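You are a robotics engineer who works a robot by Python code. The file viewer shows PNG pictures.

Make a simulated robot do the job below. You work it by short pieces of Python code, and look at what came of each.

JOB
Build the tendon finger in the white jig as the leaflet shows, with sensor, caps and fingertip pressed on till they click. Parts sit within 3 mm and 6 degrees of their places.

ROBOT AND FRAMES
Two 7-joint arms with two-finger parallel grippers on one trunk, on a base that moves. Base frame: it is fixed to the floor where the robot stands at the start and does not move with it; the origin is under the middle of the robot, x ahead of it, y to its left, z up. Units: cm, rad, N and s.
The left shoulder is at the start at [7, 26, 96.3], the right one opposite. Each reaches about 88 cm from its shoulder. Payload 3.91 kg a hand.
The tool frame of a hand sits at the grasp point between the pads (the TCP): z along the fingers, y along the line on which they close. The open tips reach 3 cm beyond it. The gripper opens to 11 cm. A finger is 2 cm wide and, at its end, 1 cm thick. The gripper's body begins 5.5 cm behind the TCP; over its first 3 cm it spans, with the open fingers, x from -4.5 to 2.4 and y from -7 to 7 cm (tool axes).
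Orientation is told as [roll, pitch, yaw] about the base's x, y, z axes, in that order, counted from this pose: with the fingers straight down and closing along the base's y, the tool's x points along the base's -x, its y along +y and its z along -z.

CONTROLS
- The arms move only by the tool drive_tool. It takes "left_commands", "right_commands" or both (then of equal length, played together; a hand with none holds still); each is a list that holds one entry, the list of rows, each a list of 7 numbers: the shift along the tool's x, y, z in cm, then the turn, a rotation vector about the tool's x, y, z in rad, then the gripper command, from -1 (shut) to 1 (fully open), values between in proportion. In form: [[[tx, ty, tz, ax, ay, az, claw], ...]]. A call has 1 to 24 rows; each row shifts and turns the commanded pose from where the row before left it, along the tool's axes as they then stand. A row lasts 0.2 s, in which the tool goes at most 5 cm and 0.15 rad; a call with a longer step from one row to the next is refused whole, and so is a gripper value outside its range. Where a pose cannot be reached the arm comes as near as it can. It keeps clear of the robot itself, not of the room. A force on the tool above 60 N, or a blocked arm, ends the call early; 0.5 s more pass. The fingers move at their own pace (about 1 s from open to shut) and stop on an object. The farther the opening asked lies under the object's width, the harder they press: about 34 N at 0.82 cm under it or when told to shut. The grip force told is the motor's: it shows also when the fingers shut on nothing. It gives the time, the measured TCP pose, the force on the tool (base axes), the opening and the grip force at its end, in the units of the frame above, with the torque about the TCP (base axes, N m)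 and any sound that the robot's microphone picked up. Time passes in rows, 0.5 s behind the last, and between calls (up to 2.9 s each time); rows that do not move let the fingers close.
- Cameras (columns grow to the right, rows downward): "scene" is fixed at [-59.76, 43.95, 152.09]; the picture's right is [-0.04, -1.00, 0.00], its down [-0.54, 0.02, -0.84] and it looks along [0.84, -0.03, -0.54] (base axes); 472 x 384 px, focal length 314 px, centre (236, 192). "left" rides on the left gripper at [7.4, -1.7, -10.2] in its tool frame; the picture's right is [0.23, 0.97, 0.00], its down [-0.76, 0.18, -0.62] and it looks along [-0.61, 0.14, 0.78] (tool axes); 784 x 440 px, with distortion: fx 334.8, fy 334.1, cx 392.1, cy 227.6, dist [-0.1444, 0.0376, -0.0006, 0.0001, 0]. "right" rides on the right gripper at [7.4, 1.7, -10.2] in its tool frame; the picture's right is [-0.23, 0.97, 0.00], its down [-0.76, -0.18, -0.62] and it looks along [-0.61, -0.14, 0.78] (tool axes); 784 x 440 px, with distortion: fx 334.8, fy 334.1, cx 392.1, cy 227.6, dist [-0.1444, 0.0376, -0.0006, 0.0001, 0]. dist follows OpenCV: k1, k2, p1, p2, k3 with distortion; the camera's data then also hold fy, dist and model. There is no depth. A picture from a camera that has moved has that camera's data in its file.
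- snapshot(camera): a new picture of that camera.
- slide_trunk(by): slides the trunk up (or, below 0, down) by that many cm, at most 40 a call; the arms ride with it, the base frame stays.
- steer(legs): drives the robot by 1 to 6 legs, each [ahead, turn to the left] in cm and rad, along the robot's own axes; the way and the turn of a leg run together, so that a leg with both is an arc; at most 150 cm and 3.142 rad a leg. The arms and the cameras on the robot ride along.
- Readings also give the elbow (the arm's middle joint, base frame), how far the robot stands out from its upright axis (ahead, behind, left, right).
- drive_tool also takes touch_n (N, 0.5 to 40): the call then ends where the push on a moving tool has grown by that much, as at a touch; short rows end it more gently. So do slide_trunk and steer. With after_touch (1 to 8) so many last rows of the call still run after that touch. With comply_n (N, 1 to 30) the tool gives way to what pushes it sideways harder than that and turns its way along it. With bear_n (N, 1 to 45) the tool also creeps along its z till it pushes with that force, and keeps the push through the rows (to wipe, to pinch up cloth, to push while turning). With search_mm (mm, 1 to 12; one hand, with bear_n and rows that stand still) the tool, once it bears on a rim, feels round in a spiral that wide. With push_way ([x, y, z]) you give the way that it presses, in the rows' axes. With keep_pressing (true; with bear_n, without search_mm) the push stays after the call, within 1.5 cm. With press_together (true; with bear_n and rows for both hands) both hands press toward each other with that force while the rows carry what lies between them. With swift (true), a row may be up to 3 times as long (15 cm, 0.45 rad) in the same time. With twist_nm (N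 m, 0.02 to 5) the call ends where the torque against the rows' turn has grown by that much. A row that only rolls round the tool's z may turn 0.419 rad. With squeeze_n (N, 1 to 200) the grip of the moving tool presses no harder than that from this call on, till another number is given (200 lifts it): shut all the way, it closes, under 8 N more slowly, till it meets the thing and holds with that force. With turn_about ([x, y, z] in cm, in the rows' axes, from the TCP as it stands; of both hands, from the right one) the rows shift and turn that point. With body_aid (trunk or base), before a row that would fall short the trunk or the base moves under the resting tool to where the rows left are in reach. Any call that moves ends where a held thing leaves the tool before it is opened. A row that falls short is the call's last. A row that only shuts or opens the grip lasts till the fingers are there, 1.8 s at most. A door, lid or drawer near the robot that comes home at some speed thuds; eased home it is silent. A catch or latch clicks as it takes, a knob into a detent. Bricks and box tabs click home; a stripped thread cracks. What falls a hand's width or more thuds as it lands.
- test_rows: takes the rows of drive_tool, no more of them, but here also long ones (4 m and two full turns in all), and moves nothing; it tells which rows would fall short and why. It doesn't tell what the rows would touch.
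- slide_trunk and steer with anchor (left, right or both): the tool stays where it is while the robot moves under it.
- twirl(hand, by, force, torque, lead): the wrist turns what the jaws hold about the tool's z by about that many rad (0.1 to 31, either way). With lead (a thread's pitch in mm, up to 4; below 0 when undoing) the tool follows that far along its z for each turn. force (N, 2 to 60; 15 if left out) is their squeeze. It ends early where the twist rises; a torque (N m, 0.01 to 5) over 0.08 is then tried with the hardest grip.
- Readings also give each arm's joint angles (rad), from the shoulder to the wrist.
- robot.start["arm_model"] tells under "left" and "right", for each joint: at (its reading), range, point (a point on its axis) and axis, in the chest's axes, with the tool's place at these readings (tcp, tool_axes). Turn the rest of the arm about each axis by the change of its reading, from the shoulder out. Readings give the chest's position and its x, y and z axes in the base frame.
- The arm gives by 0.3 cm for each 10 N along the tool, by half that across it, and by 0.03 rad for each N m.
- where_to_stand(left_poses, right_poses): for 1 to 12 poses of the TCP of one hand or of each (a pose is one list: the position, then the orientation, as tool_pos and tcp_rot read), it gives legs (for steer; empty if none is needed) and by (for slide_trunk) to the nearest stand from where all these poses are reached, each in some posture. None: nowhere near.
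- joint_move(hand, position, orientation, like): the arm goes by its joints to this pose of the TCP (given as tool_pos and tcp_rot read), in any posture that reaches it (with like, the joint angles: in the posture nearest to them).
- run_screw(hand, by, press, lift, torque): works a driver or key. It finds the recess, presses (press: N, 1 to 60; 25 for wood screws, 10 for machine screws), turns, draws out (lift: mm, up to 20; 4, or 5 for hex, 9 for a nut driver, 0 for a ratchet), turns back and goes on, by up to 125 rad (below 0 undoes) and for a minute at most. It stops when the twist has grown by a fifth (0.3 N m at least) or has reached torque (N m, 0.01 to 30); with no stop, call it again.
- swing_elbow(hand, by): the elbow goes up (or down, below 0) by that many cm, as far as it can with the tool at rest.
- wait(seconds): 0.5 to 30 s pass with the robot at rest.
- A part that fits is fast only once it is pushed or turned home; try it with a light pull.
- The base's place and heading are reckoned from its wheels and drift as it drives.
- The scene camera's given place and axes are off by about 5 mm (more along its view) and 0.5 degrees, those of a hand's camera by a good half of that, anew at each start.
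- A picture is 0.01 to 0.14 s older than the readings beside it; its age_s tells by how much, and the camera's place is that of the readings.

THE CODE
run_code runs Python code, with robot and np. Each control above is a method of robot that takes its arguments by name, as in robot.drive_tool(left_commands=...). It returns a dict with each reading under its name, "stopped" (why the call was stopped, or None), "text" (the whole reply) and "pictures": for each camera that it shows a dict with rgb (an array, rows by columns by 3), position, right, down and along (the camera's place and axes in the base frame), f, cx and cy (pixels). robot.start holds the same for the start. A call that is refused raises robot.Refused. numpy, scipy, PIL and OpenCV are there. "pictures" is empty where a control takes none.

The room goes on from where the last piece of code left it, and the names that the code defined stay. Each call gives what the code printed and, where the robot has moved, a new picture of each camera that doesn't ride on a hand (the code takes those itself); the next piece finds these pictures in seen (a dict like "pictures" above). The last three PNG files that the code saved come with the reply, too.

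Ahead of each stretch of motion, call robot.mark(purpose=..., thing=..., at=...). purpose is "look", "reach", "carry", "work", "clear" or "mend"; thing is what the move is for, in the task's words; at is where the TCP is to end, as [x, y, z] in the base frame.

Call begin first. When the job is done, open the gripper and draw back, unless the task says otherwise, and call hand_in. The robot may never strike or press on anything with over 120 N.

Request:
begin()

```text
The code runs in /workdir/runs/start0.
time: 0.0
left_tool_pos: [37.76, 50.97, 105.27]
left_tcp_rot: [0.0, 0.001, 0.0]
left_force: [0.4, 0.5, 0.0]
left_torque: [-0.01, -0.04, -0.01]
left_finger_gap: 10.98
left_gripper_force: 0.2
left_joint angles: [-0.086, 2.56, 0.136, 1.644, -1.442, 0.979, 1.833]
left_elbow: [12.94, 46.59, 127.93]
right_tool_pos: [31.61, 0.83, 109.68]
right_tcp_rot: [0.001, 0.0, 0.003]
right_force: [-0.4, 0.3, -0.6]
right_torque: [0.01, 0.01, 0.0]
right_finger_gap: 10.99
right_gripper_force: 0.0
right_joint angles: [2.735, 0.019, -1.649, 1.651, -1.354, 1.154, -2.993]
right_elbow: [22.15, -23.56, 130.73]
trunk travel left (down, up): [-47.3, 46.7]
robot x, y, heading: [0.12, -0.28, 0.001]
stands out: [42.5, 28.4, 57.8, 32.3]
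chest position: [-0.04, 0.06, 96.3]
chest axes: [[1.0, 0.0, -0.0001], [0.0, 1.0, -0.0002], [0.0001, 0.0002, 1.0]]
at 0 s; pictures: scene
```

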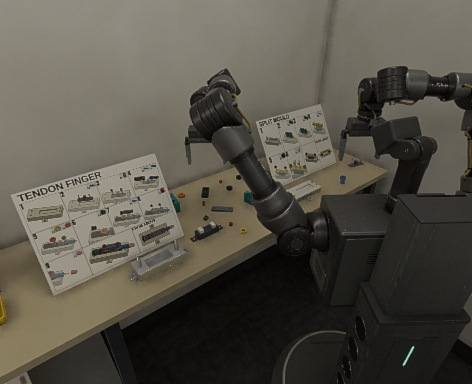

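```python
from PIL import Image
import cv2, json
print(robot.start.keys())
print(json.dumps(robot.start['arm_model'])[:3000])
def save(p,name,s=1):
    im=Image.fromarray(np.asarray(p['rgb']).astype(np.uint8))
    if s!=1: im=im.resize((int(im.width*s),int(im.height*s)),Image.LANCZOS)
    im.save(name)
S={}
for c in ['scene','left','right']:
    r=robot.snapshot(camera=c)
    S[c]=r['pictures'][c]
    print({k:v for k,v in S[c].items() if k!='rgb'})
save(S['scene'],'scene.png',3);save(S['left'],'left.png',2);save(S['right'],'right.png',2)
```

```text
dict_keys(['stopped', 'text', 'time', 'left_tool_pos', 'left_tcp_rot', 'left_force', 'left_torque', 'left_finger_gap', 'left_gripper_force', 'left_joint angles', 'left_elbow', 'right_tool_pos', 'right_tcp_rot', 'right_force', 'right_torque', 'right_finger_gap', 'right_gripper_force', 'right_joint angles', 'right_elbow', 'trunk travel left (down, up)', 'robot x, y, heading', 'stands out', 'chest position', 'chest axes', 'pictures', 'arm_model'])
{"left": {"at": [-0.08552, 2.56005, 0.13544, 1.64462, -1.44129, 0.97826, 1.83277], "range": [[-1.15192, 2.96706], [-0.40143, 2.56563], [-2.56563, 2.56563], [0.03491, 2.51327], [-1.46608, 1.46608], [-2.00713, 2.00713], [-3.00197, 3.00197]], "point": [[6.99, 18.76, 0.01], [6.99, 26.0, 0.01], [7.8, 32.23, 9.47], [12.77, 46.43, 31.49], [36.09, 44.55, 32.39], [37.75, 50.76, 28.06], [37.75, 50.76, 22.56]], "axis": [[0.0, -1.0, -0.0002], [0.9964, 0.0, -0.0853], [-0.0713, -0.5492, -0.8326], [0.0881, 0.828, -0.5537], [-0.1444, -0.5394, -0.8296], [-0.966, 0.2587, 0.0], [0.0, -0.0001, 1.0]], "slides": [false, false, false, false, false, false, false], "tcp": [37.75, 50.76, 9.06], "tool_axes": [[-1.0, -0.0002, 0.0], [-0.0002, 1.0, 0.0001], [0.0, 0.0001, -1.0]]}, "right": {"at": [2.73458, 0.01955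, -1.64969, 1.65038, -1.35438, 1.15279, -2.99272], "range": [[-1.15192, 2.96706], [-0.40143, 2.56563], [-2.56563, 2.56563], [0.03491, 2.51327], [-1.46608, 1.46608], [-2.00713, 2.00713], [-3.00197, 3.00197]], "point": [[6.99, -18.8, 0.0], [6.99, -26.03, 0.0], [11.48, -26.26, 10.43], [22.21, -23.69, 34.71], [24.57, -0.41, 35.54], [31.58, 0.65, 32.4], [31.59, 0.66, 26.9]], "axis": [[0.0, -1.0, -0.0002], [0.9184, 0.0001, -0.3958], [0.3957, -0.0197, 0.9182], [-0.9149, 0.0786, 0.396], [0.4008, 0.0596, 0.9142], [-0.1493, 0.9888, 0.001], [0.0006, 0.0011, -1.0]], "slides": [false, false, false, false, false, false, false], "tcp": [31.59, 0.67, 13.4], "tool_axes": [[-1.0, -0.001, -0.0006], [-0.001, 1.0, 0.0011], [0.0006, 0.0011, -1.0]]}}
{'position': array([-59.76,  43.95, 152.09]), 'right': array([-0.0354, -0.9994,  0.    ]), 'down': array([-0.5428,  0.0192, -0.8396]), 'along': array([ 0.8391, -0.0297, -0.5432]), 'f': 313.6, 'cx': 236.0, 'cy': 192.0, 'age_s': 0.094}
{'position': array([ 30.3 ,  49.11, 115.46]), 'right': array([-2.281e-01,  9.736e-01, -1.000e-04]), 'down': array([0.7622, 0.1787, 0.6222]), 'along': array([ 0.6057,  0.1419, -0.7829]), 'f': 334.8, 'cx': 392.1, 'cy': 227.6, 'fy': 334.1, 'dist': array([-1.444e-01,  3.760e-02, -6.000e-04,  1.000e-04,  0.000e+00]), 'model': 'radial', 'age_s': 0.093}
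{'position': array([ 24.37,   2.52, 119.98]), 'right': array([0.2261, 0.9741, 0.002 ]), 'down': array([ 0.7607, -0.1778,  0.6243]), 'along': array([ 0.6085, -0.1397, -0.7812]), 'f': 334.8, 'cx': 392.1, 'cy': 227.6, 'fy': 334.1, 'dist': array([-1.444e-01,  3.760e-02, -6.000e-04,  1.000e-04,  0.000e+00]), 'model': 'radial', 'age_s': 0.08}
at 0 s; pictures: scene.png, left.png, right.png
```

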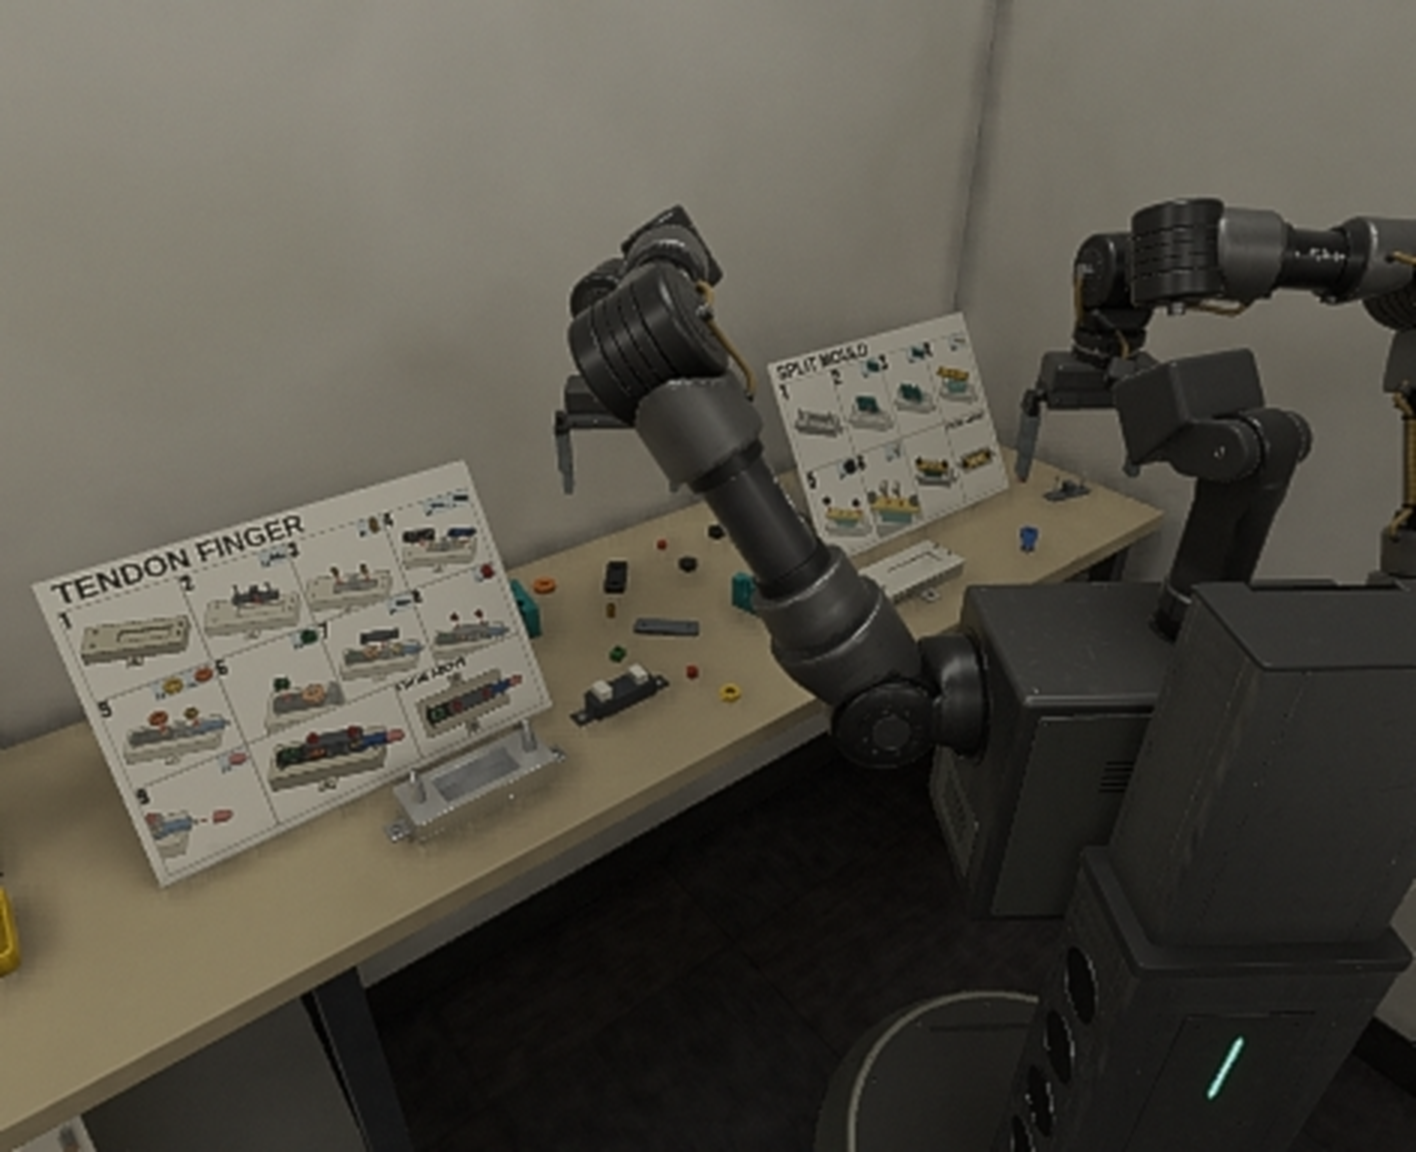

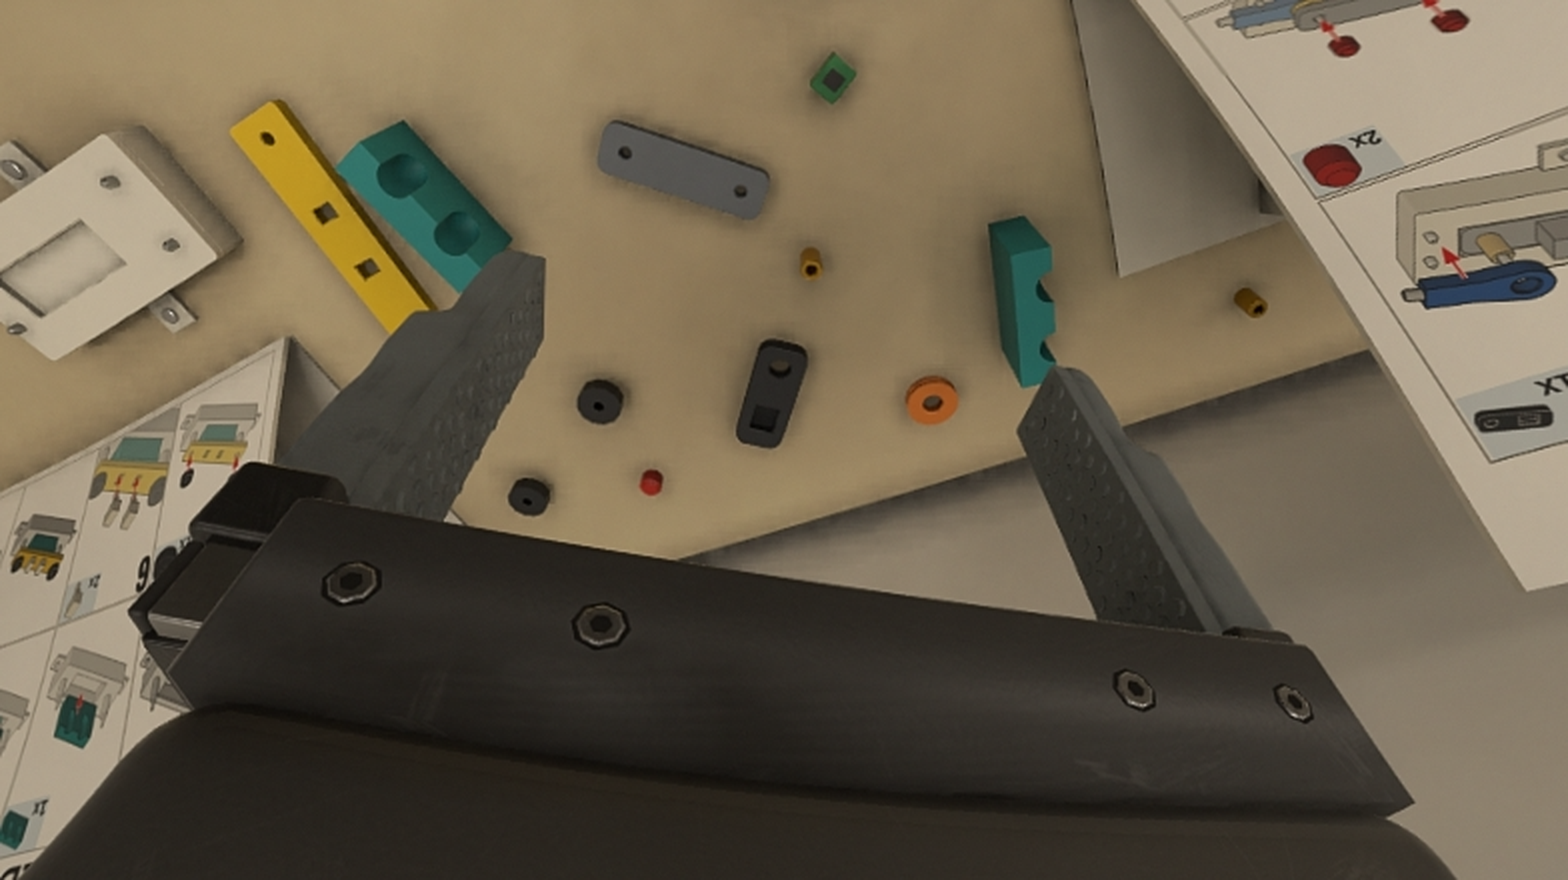

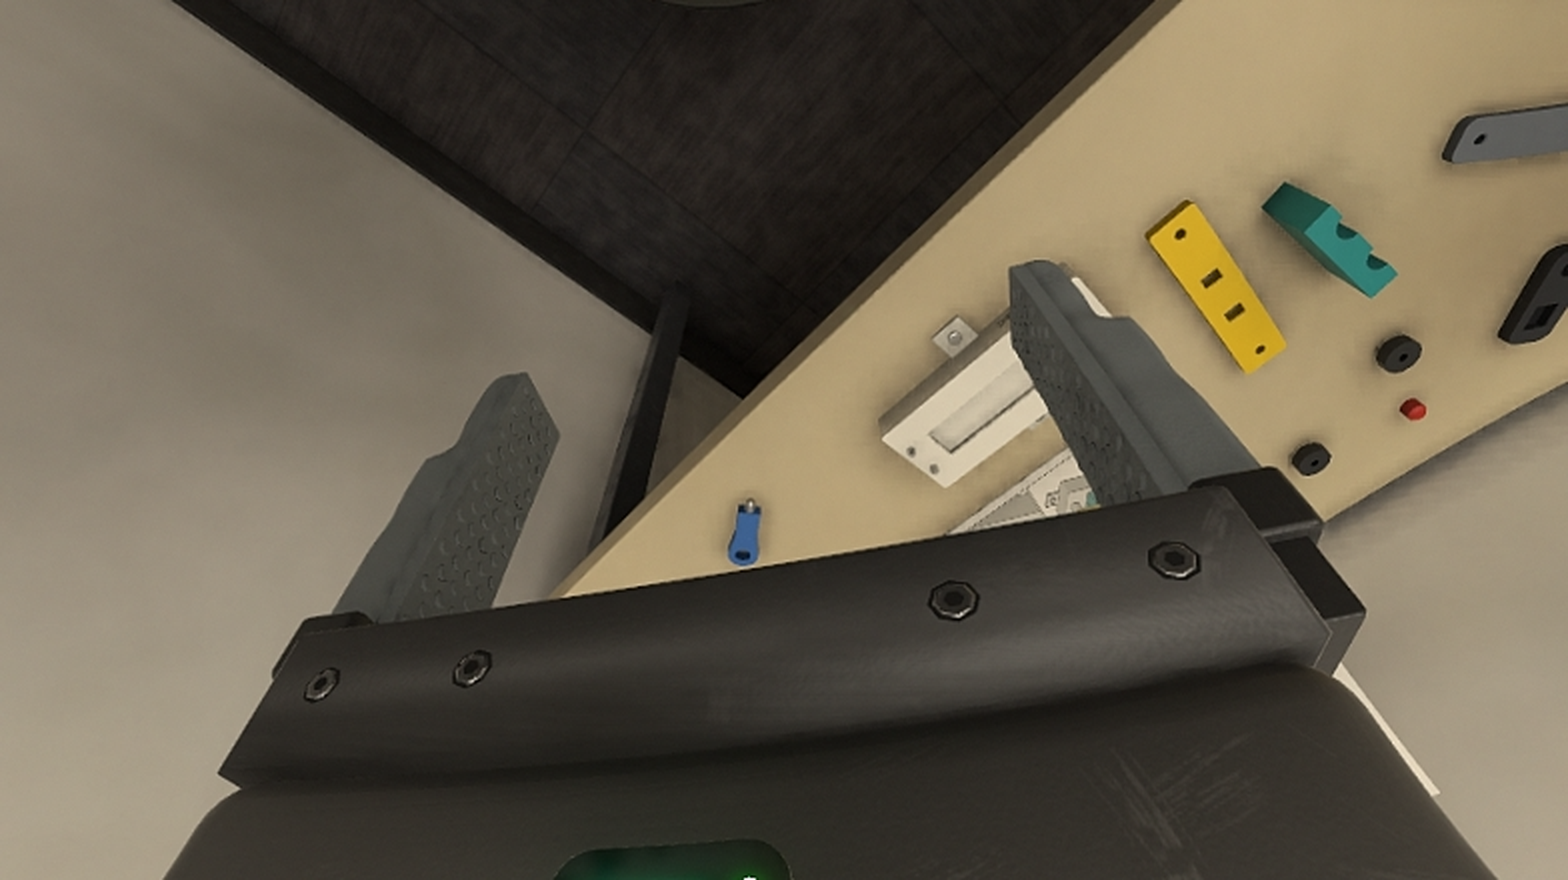

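```python
from scipy.spatial.transform import Rotation as Rot
def snap(c,n=1):
    ps=[robot.snapshot(camera=c)['pictures'][c] for i in range(n)]
    p=dict(ps[-1]); p['rgb']=np.mean([np.asarray(q['rgb'],float) for q in ps],0).round().astype(np.uint8); return p
def Kof(p): return np.array([[p['f'],0,p['cx']],[0,p.get('fy',p['f']),p['cy']],[0,0,1.]])
def Rof(p): return np.array([p['right'],p['down'],p['along']],float)
def ray(p,uv):
    uv=np.array(uv,float).reshape(-1,1,2)
    d=np.array(p.get('dist',np.zeros(5)),float)
    n=cv2.undistortPointsIter(uv,Kof(p),d,None,None,(cv2.TERM_CRITERIA_COUNT|cv2.TERM_CRITERIA_EPS,100,1e-9)).reshape(-1,2)
    v=np.c_[n,np.ones(len(n))]@Rof(p)
    return v/np.linalg.norm(v,axis=1,keepdims=True)
def onz(p,uv,z):
    v=ray(p,uv);o=np.array(p['position'],float)
    P=o+v*((z-o[2])/v[:,2:3]); return P[0] if len(P)==1 else P
def proj(p,P):
    P=np.array(P,float).reshape(-1,3)
    c=(P-np.array(p['position']))@Rof(p).T
    uv,_=cv2.projectPoints(c,np.zeros(3),np.zeros(3),Kof(p),np.array(p.get('dist',np.zeros(5)),float))
    return uv.reshape(-1,2)
def tri(obs):
    A=np.zeros((3,3));b=np.zeros(3);L=[]
    for p,uv in obs:
        v=ray(p,uv)[0];o=np.array(p['position'],float);M=np.eye(3)-np.outer(v,v);A+=M;b+=M@o;L.append((M,o))
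    X=np.linalg.solve(A,b)
    return X,[round(float(np.linalg.norm(M@(X-o))),3) for M,o in L]
def crop(p,box,s,name,rot=False,grid=0):
    im=Image.fromarray(np.asarray(p['rgb']).astype(np.uint8)).crop(box)
    im=im.resize((int(im.width*s),int(im.height*s)),Image.BICUBIC)
    if rot: im=im.rotate(180)
    im.save(name)
np.set_printoptions(precision=3,suppress=True)
S['scene']=snap('scene',8)
crop(S['scene'],(5,145,195,305),8,'a.png')
crop(S['scene'],(160,140,400,250),6,'b.png')
L,R=S['left'],S['right']
for n,a,b in [('redcap',(651,483),(1414,410)),('yellowhole',(267,138),(1180,234)),('plate hole',(625,152),(1480,139)),('black knob',(599,406),(1402,357)),('knob2',(527,500),(1314,463))]:
    print(n,tri([(L,np.array(a)/2),(R,np.array(b)/2)]))
```

```text
redcap (array([62.929, 46.94 , 79.519]), [0.134, 0.134])
yellowhole (array([43.171, 23.847, 80.306]), [0.292, 0.292])
plate hole (array([40.685, 42.998, 79.783]), [0.331, 0.331])
black knob (array([56.422, 42.996, 80.372]), [0.154, 0.154])
knob2 (array([65.773, 38.308, 80.565]), [0.158, 0.158])
at 0 s; pictures: a.png, b.png
```

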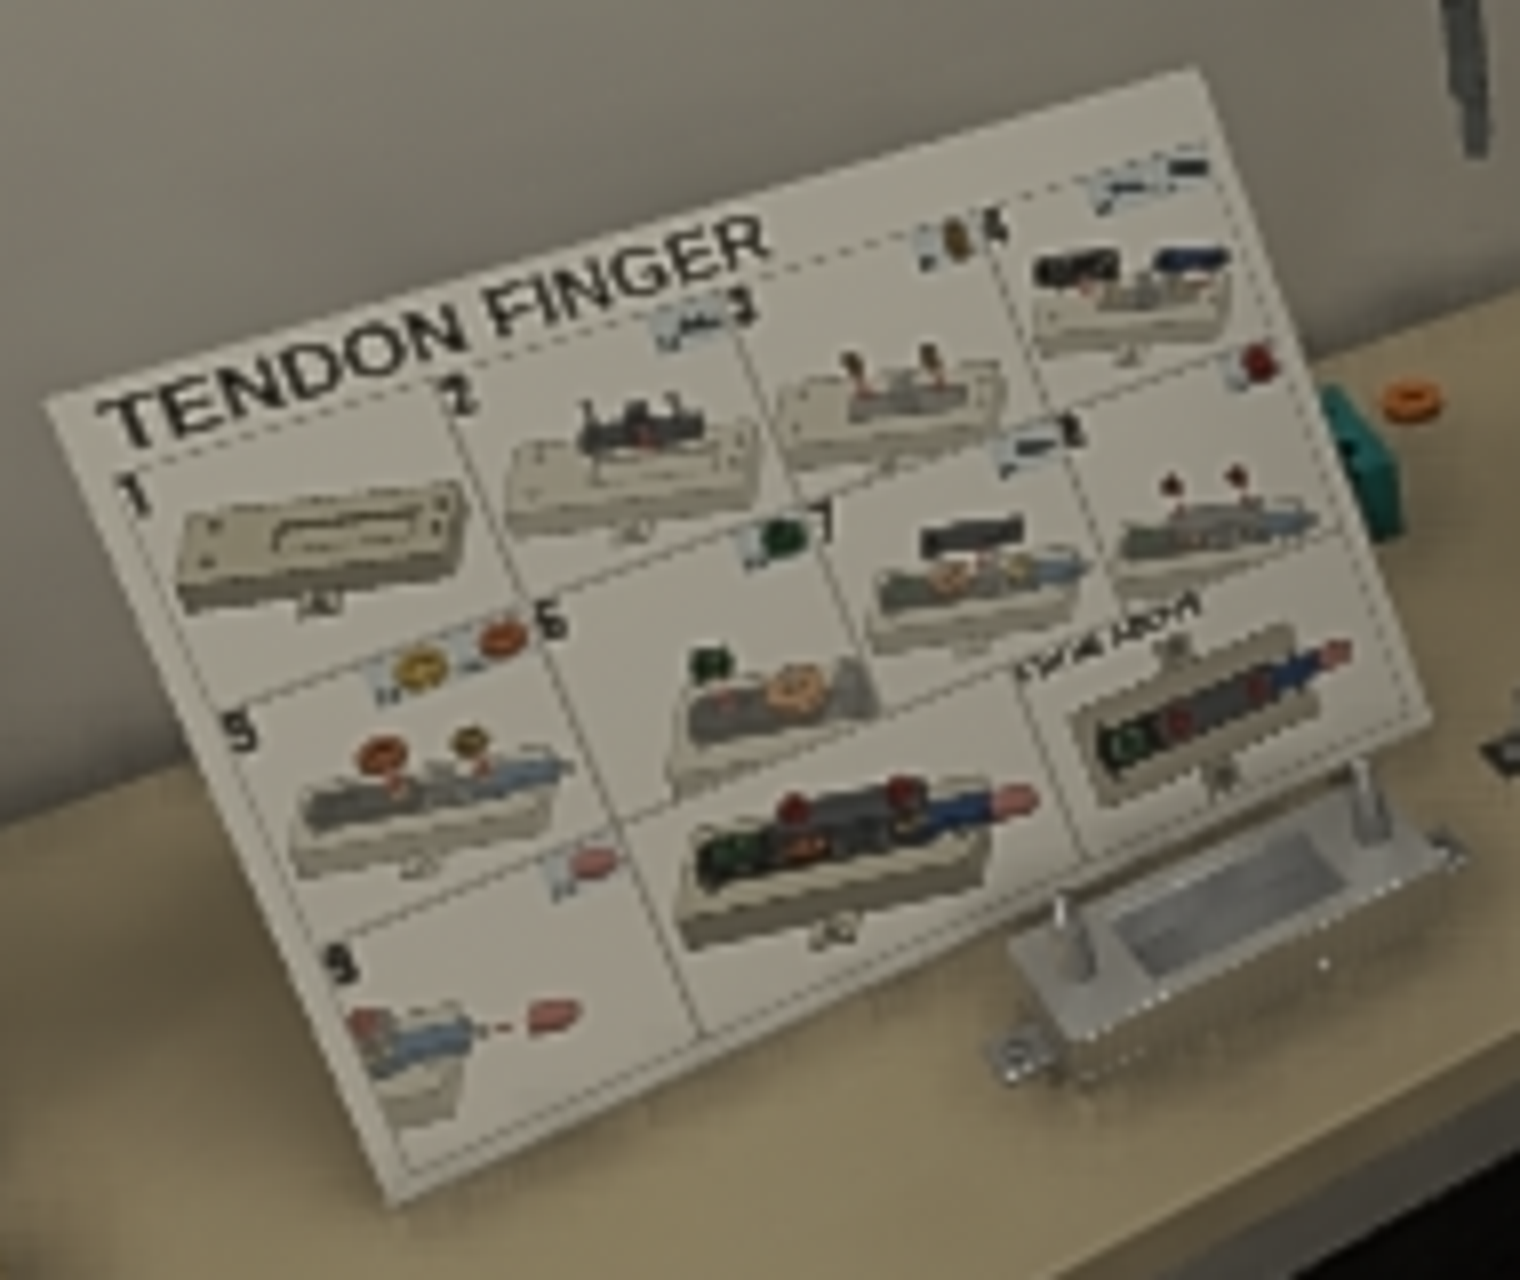

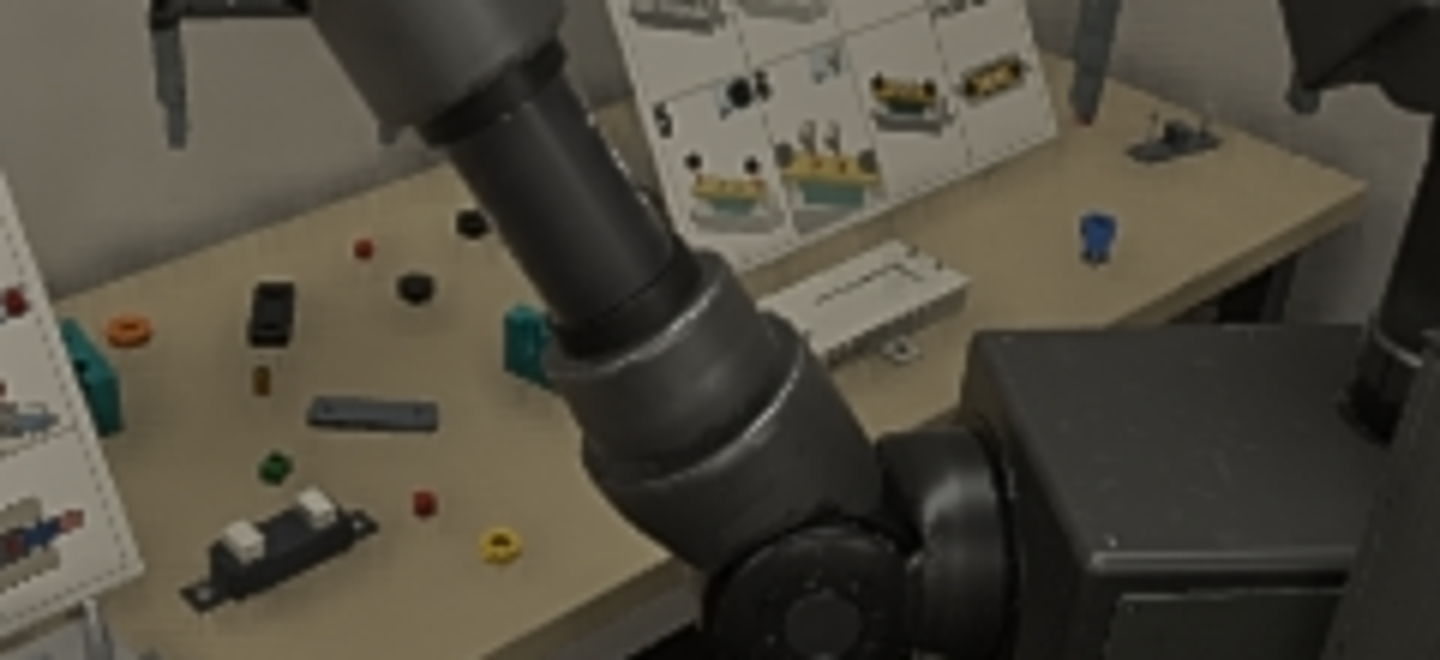

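```python
def ortho(p,z,x0,x1,y0,y1,s,grid=10):
    # up=+x, left=+y
    xs=np.linspace(x1,x0,int((x1-x0)*s),endpoint=False);ys=np.linspace(y1,y0,int((y1-y0)*s),endpoint=False)
    X,Y=np.meshgrid(xs,ys,indexing='ij');P=np.c_[X.ravel(),Y.ravel(),np.full(X.size,z)]
    c=(P-np.array(p['position']))@Rof(p).T
    n=c[:,:2]/c[:,2:3]; r2=(n**2).sum(1); d=np.array(p.get('dist',np.zeros(5)),float)
    f=1+d[0]*r2+d[1]*r2**2
    xd=n[:,0]*f+2*d[2]*n[:,0]*n[:,1]+d[3]*(r2+2*n[:,0]**2); yd=n[:,1]*f+d[2]*(r2+2*n[:,1]**2)+2*d[3]*n[:,0]*n[:,1]
    u=xd*p['f']+p['cx'];v=yd*p.get('fy',p['f'])+p['cy']
    bad=(c[:,2]<=0)|(r2>4);u[bad]=-10
    im=cv2.remap(np.asarray(p['rgb']).astype(np.uint8),u.reshape(X.shape).astype(np.float32),v.reshape(X.shape).astype(np.float32),cv2.INTER_CUBIC)
    if grid:
        ov=im.copy()
        for x in np.arange(np.ceil(x0/grid)*grid,x1,grid):
            r=int(round((x1-x)*s));cv2.line(ov,(0,r),(im.shape[1],r),(0,255,255),1)
        for y in np.arange(np.ceil(y0/grid)*grid,y1,grid):
            r=int(round((y1-y)*s));cv2.line(ov,(r,0),(r,im.shape[0]),(0,255,255),1)
        im=cv2.addWeighted(ov,.3,im,.7,0)
        for x in np.arange(np.ceil(x0/grid)*grid,x1,grid):
            cv2.putText(im,'%g'%x,(2,int((x1-x)*s)-2),0,.45,(0,255,255),1)
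        for y in np.arange(np.ceil(y0/grid)*grid,y1,grid):
            cv2.putText(im,'%g'%y,(int((y1-y)*s)+2,12),0,.45,(0,255,255),1)
    return im
for c in S: Image.fromarray(ortho(S[c],79.3,-20,110,-50,120,8)).save(c+'.png')
```

```text
at 0 s; pictures: scene.png, left.png, right.png
```

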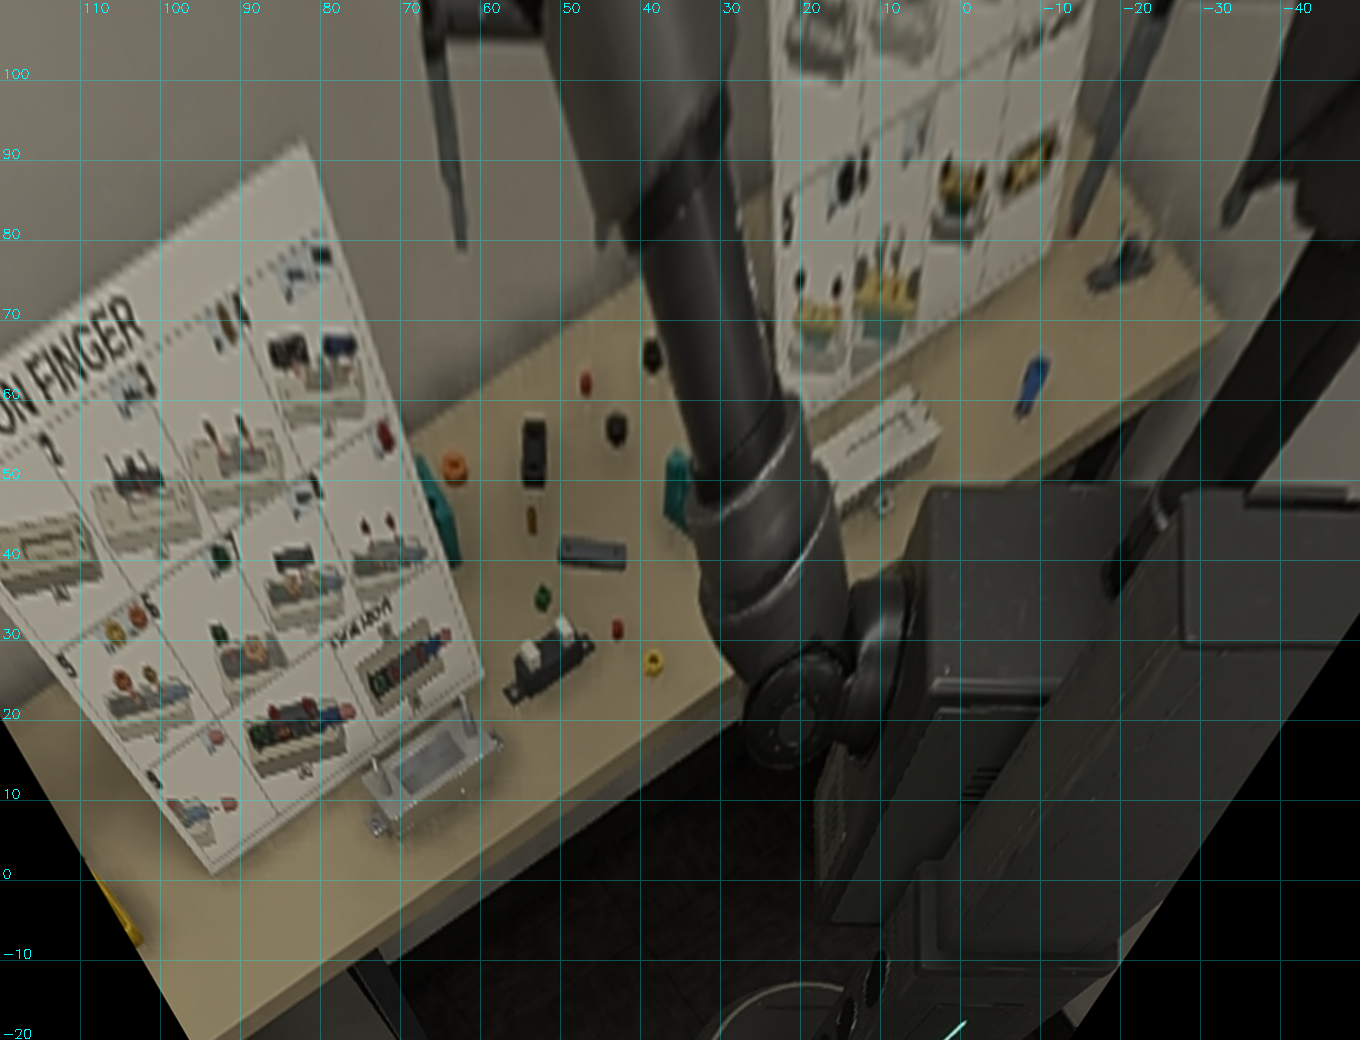

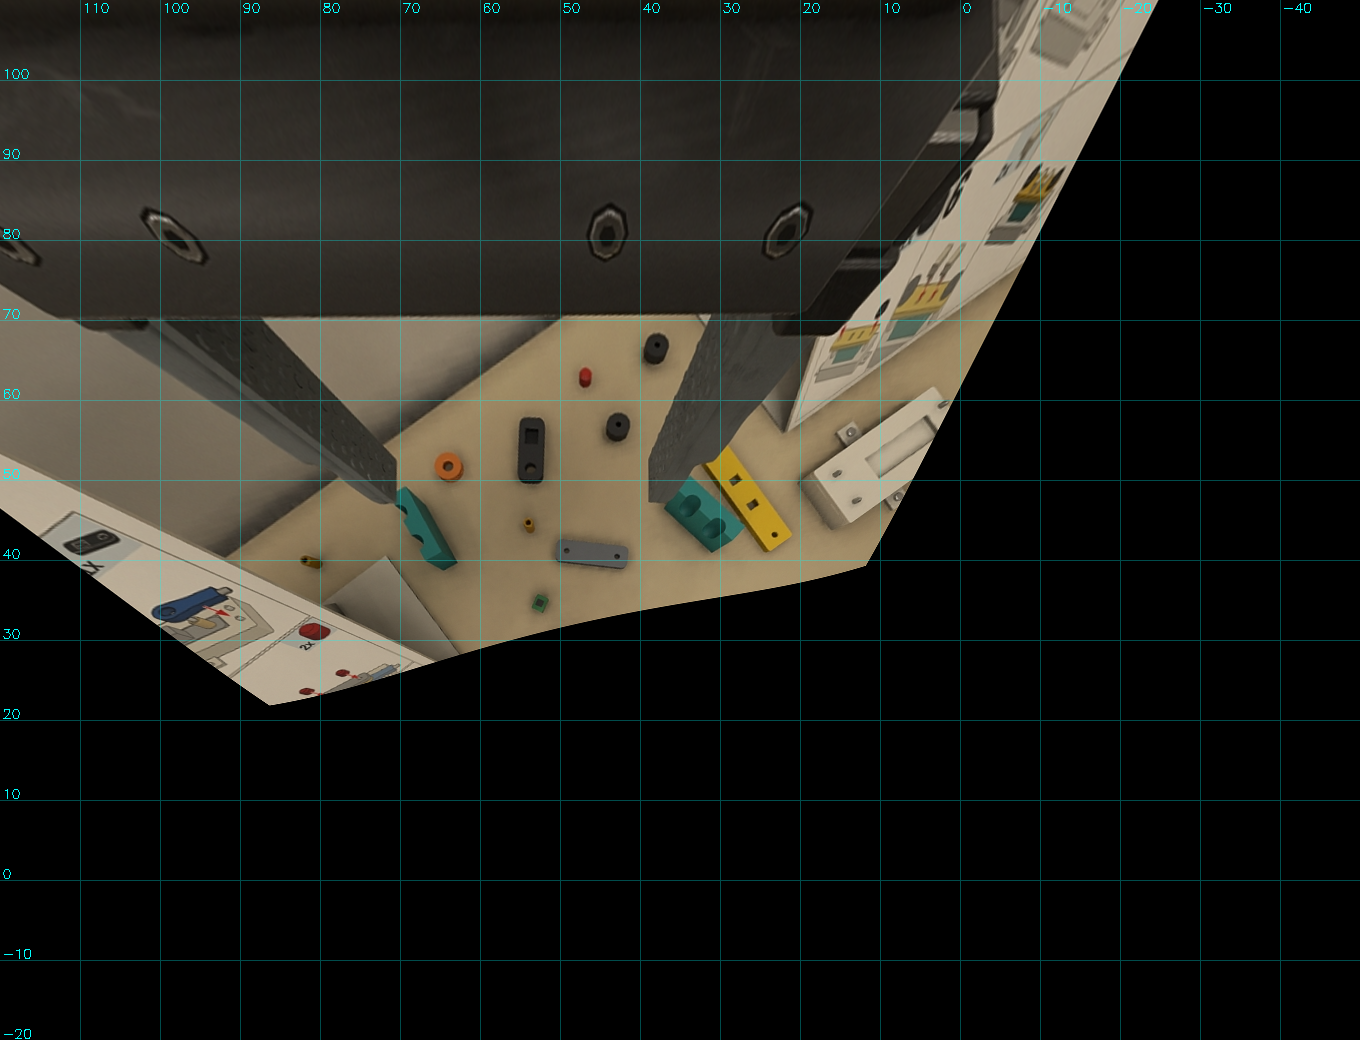

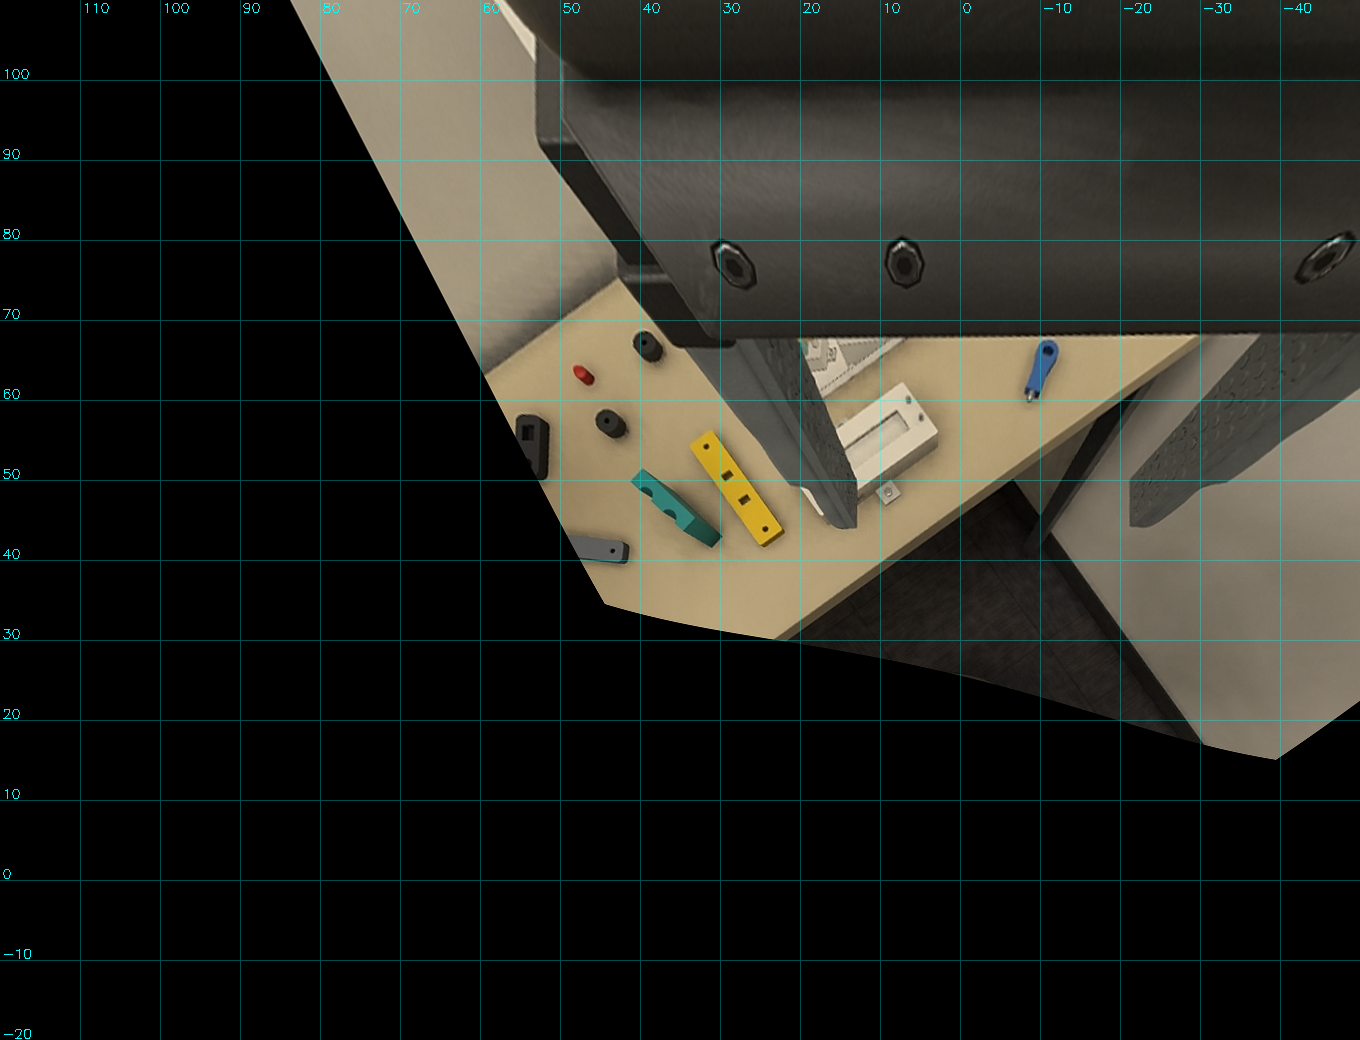

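```python
TH=np.radians(35.0)
U=np.array([np.cos(TH),np.sin(TH),0]);V=np.array([-np.sin(TH),np.cos(TH),0]);Z=np.array([0,0,1.])
def uvz(P): P=np.array(P,float); return np.stack([P@U,P@V,P[...,2]],-1)
def xyz(u,v,z): return u*U+v*V+z*Z
sc=S['scene']
X,e=tri([(sc,(154.4-.5,153.1-.5)),(L,(763,295))]);print('TR',X,uvz(X),e)
for n,uv in [('BL',(53.3,295.1)),('BR',(183.3,234.5))]:
    print(n,uvz(onz(sc,uv,79.2)))
print('stand corner',uvz(onz(L,(560,138),79)), uvz(onz(L,(630,106),79)))
print('bush2',uvz(onz(L,(622,149),79)),uvz(onz(L,(628,154),81)))
print('wall',uvz(onz(L,[(340,279),(510,229),(680,176)],79)))
print('front',uvz(onz(R,[(590,0),(285,297)],79)))
print('leaflet2',uvz(onz(L,[(144,168),(0,245)],79)))
AM=robot.start['arm_model']
R0=np.diag([-1.,1,-1])
def Rrpy(rpy): return Rot.from_euler('xyz',rpy).as_matrix()@R0
def rpyR(Rm): return Rot.from_matrix(Rm@R0.T).as_euler('xyz')
def fk(hand,q,chest=None,axes=None):
    m=AM[hand];Rc=np.eye(3);t=np.zeros(3);pts=[];ax=[]
    for i in range(7):
        p=np.array(m['point'][i]);a=np.array(m['axis'][i]);a=a/np.linalg.norm(a)
        pts.append(Rc@p+t);ax.append(Rc@a)
        Ri=Rot.from_rotvec(a*(q[i]-m['at'][i])).as_matrix()
        t=t+Rc@(p-Ri@p);Rc=Rc@Ri
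    tcp=Rc@np.array(m['tcp'])+t;Rt=Rc@np.array(m['tool_axes']).T
    pts=np.array(pts);ax=np.array(ax)
    if chest is not None:
        A=np.eye(3) if axes is None else np.array(axes).T
        return A@tcp+chest,A@Rt,pts@A.T+chest,ax@A.T
    return tcp,Rt,pts,ax
def ik(hand,P,Rm,q0,chest,axes=None,it=100):
    q=np.array(q0,float);rg=np.array(AM[hand]['range'])
    for k in range(it):
        t,Rt,pts,ax=fk(hand,q,np.array(chest),axes)
        e=np.r_[(P-t)/30,Rot.from_matrix(Rm@Rt.T).as_rotvec()]
        if np.linalg.norm(e)<1e-4:break
        J=np.r_[np.cross(ax,t-pts).T/30,ax.T]
        for rep in range(3):
            dq=J.T@np.linalg.solve(J@J.T+1e-3*np.eye(6),e)
            bad=((q<=rg[:,0]+1e-6)&(dq<0))|((q>=rg[:,1]-1e-6)&(dq>0))
            if not bad.any():break
            J[:,bad]=0
        dq*=min(1,0.3/(np.abs(dq).max()+1e-9))
        q=np.clip(q+dq,rg[:,0],rg[:,1])
    return q,np.linalg.norm(e)
st=robot.start
for h in ['left','right']:
    print(fk(h,st[h+'_joint angles'],np.array(st['chest position']))[:3])
crop(L,(480,0,784,300),4,'a.png',rot=True)
crop(L,(0,20,480,290),3,'b.png',rot=True)
crop(R,(340,110,600,300),5,'c.png',rot=True)
```

```text
TR [ 36.73   68.199 106.506] [ 69.205  34.798 106.506] [0.466, 0.466]
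BL [54.429 76.242 79.2  ]
BR [55.333 33.985 79.2  ]
stand corner [74.638 35.737 79.   ] [73.406 44.347 79.   ]
bush2 [78.904 43.427 79.   ] [78.449 43.066 81.   ]
wall [[86.554  0.448 79.   ]
 [86.351 27.542 79.   ]
 [86.14  51.873 79.   ]]
front [[ 38.165   1.871  79.   ]
 [ 39.447 -62.753  79.   ]]
leaflet2 [[ 58.513 -14.44   79.   ]
 [ 58.721 -51.206  79.   ]]
(array([ 37.717,  50.804, 105.365]), array([[-1.   , -0.001, -0.   ],
       [-0.001,  1.   , -0.001],
       [ 0.   , -0.001, -1.   ]]), array([[  6.95 ,  18.82 ,  96.31 ],
       [  6.95 ,  26.06 ,  96.31 ],
       [  7.765,  32.29 , 105.769],
       [ 12.745,  46.49 , 127.787],
       [ 36.064,  44.608, 128.695],
       [ 37.721,  50.818, 124.365],
       [ 37.72 ,  50.814, 118.865]]))
(array([ 31.491,   0.747, 109.69 ]), array([[-1.   , -0.003, -0.   ],
       [-0.003,  1.   ,  0.   ],
       [ 0.   ,  0.   , -1.   ]]), array([[  6.95 , -18.74 ,  96.3  ],
       [  6.95 , -25.97 ,  96.3  ],
       [ 11.436, -26.194, 106.732],
       [ 22.153, -23.609, 131.016],
       [ 24.487,  -0.326, 131.828],
       [ 31.497,   0.742, 128.69 ],
       [ 31.502,   0.748, 123.19 ]]))
at 0 s; pictures: a.png, b.png, c.png
```

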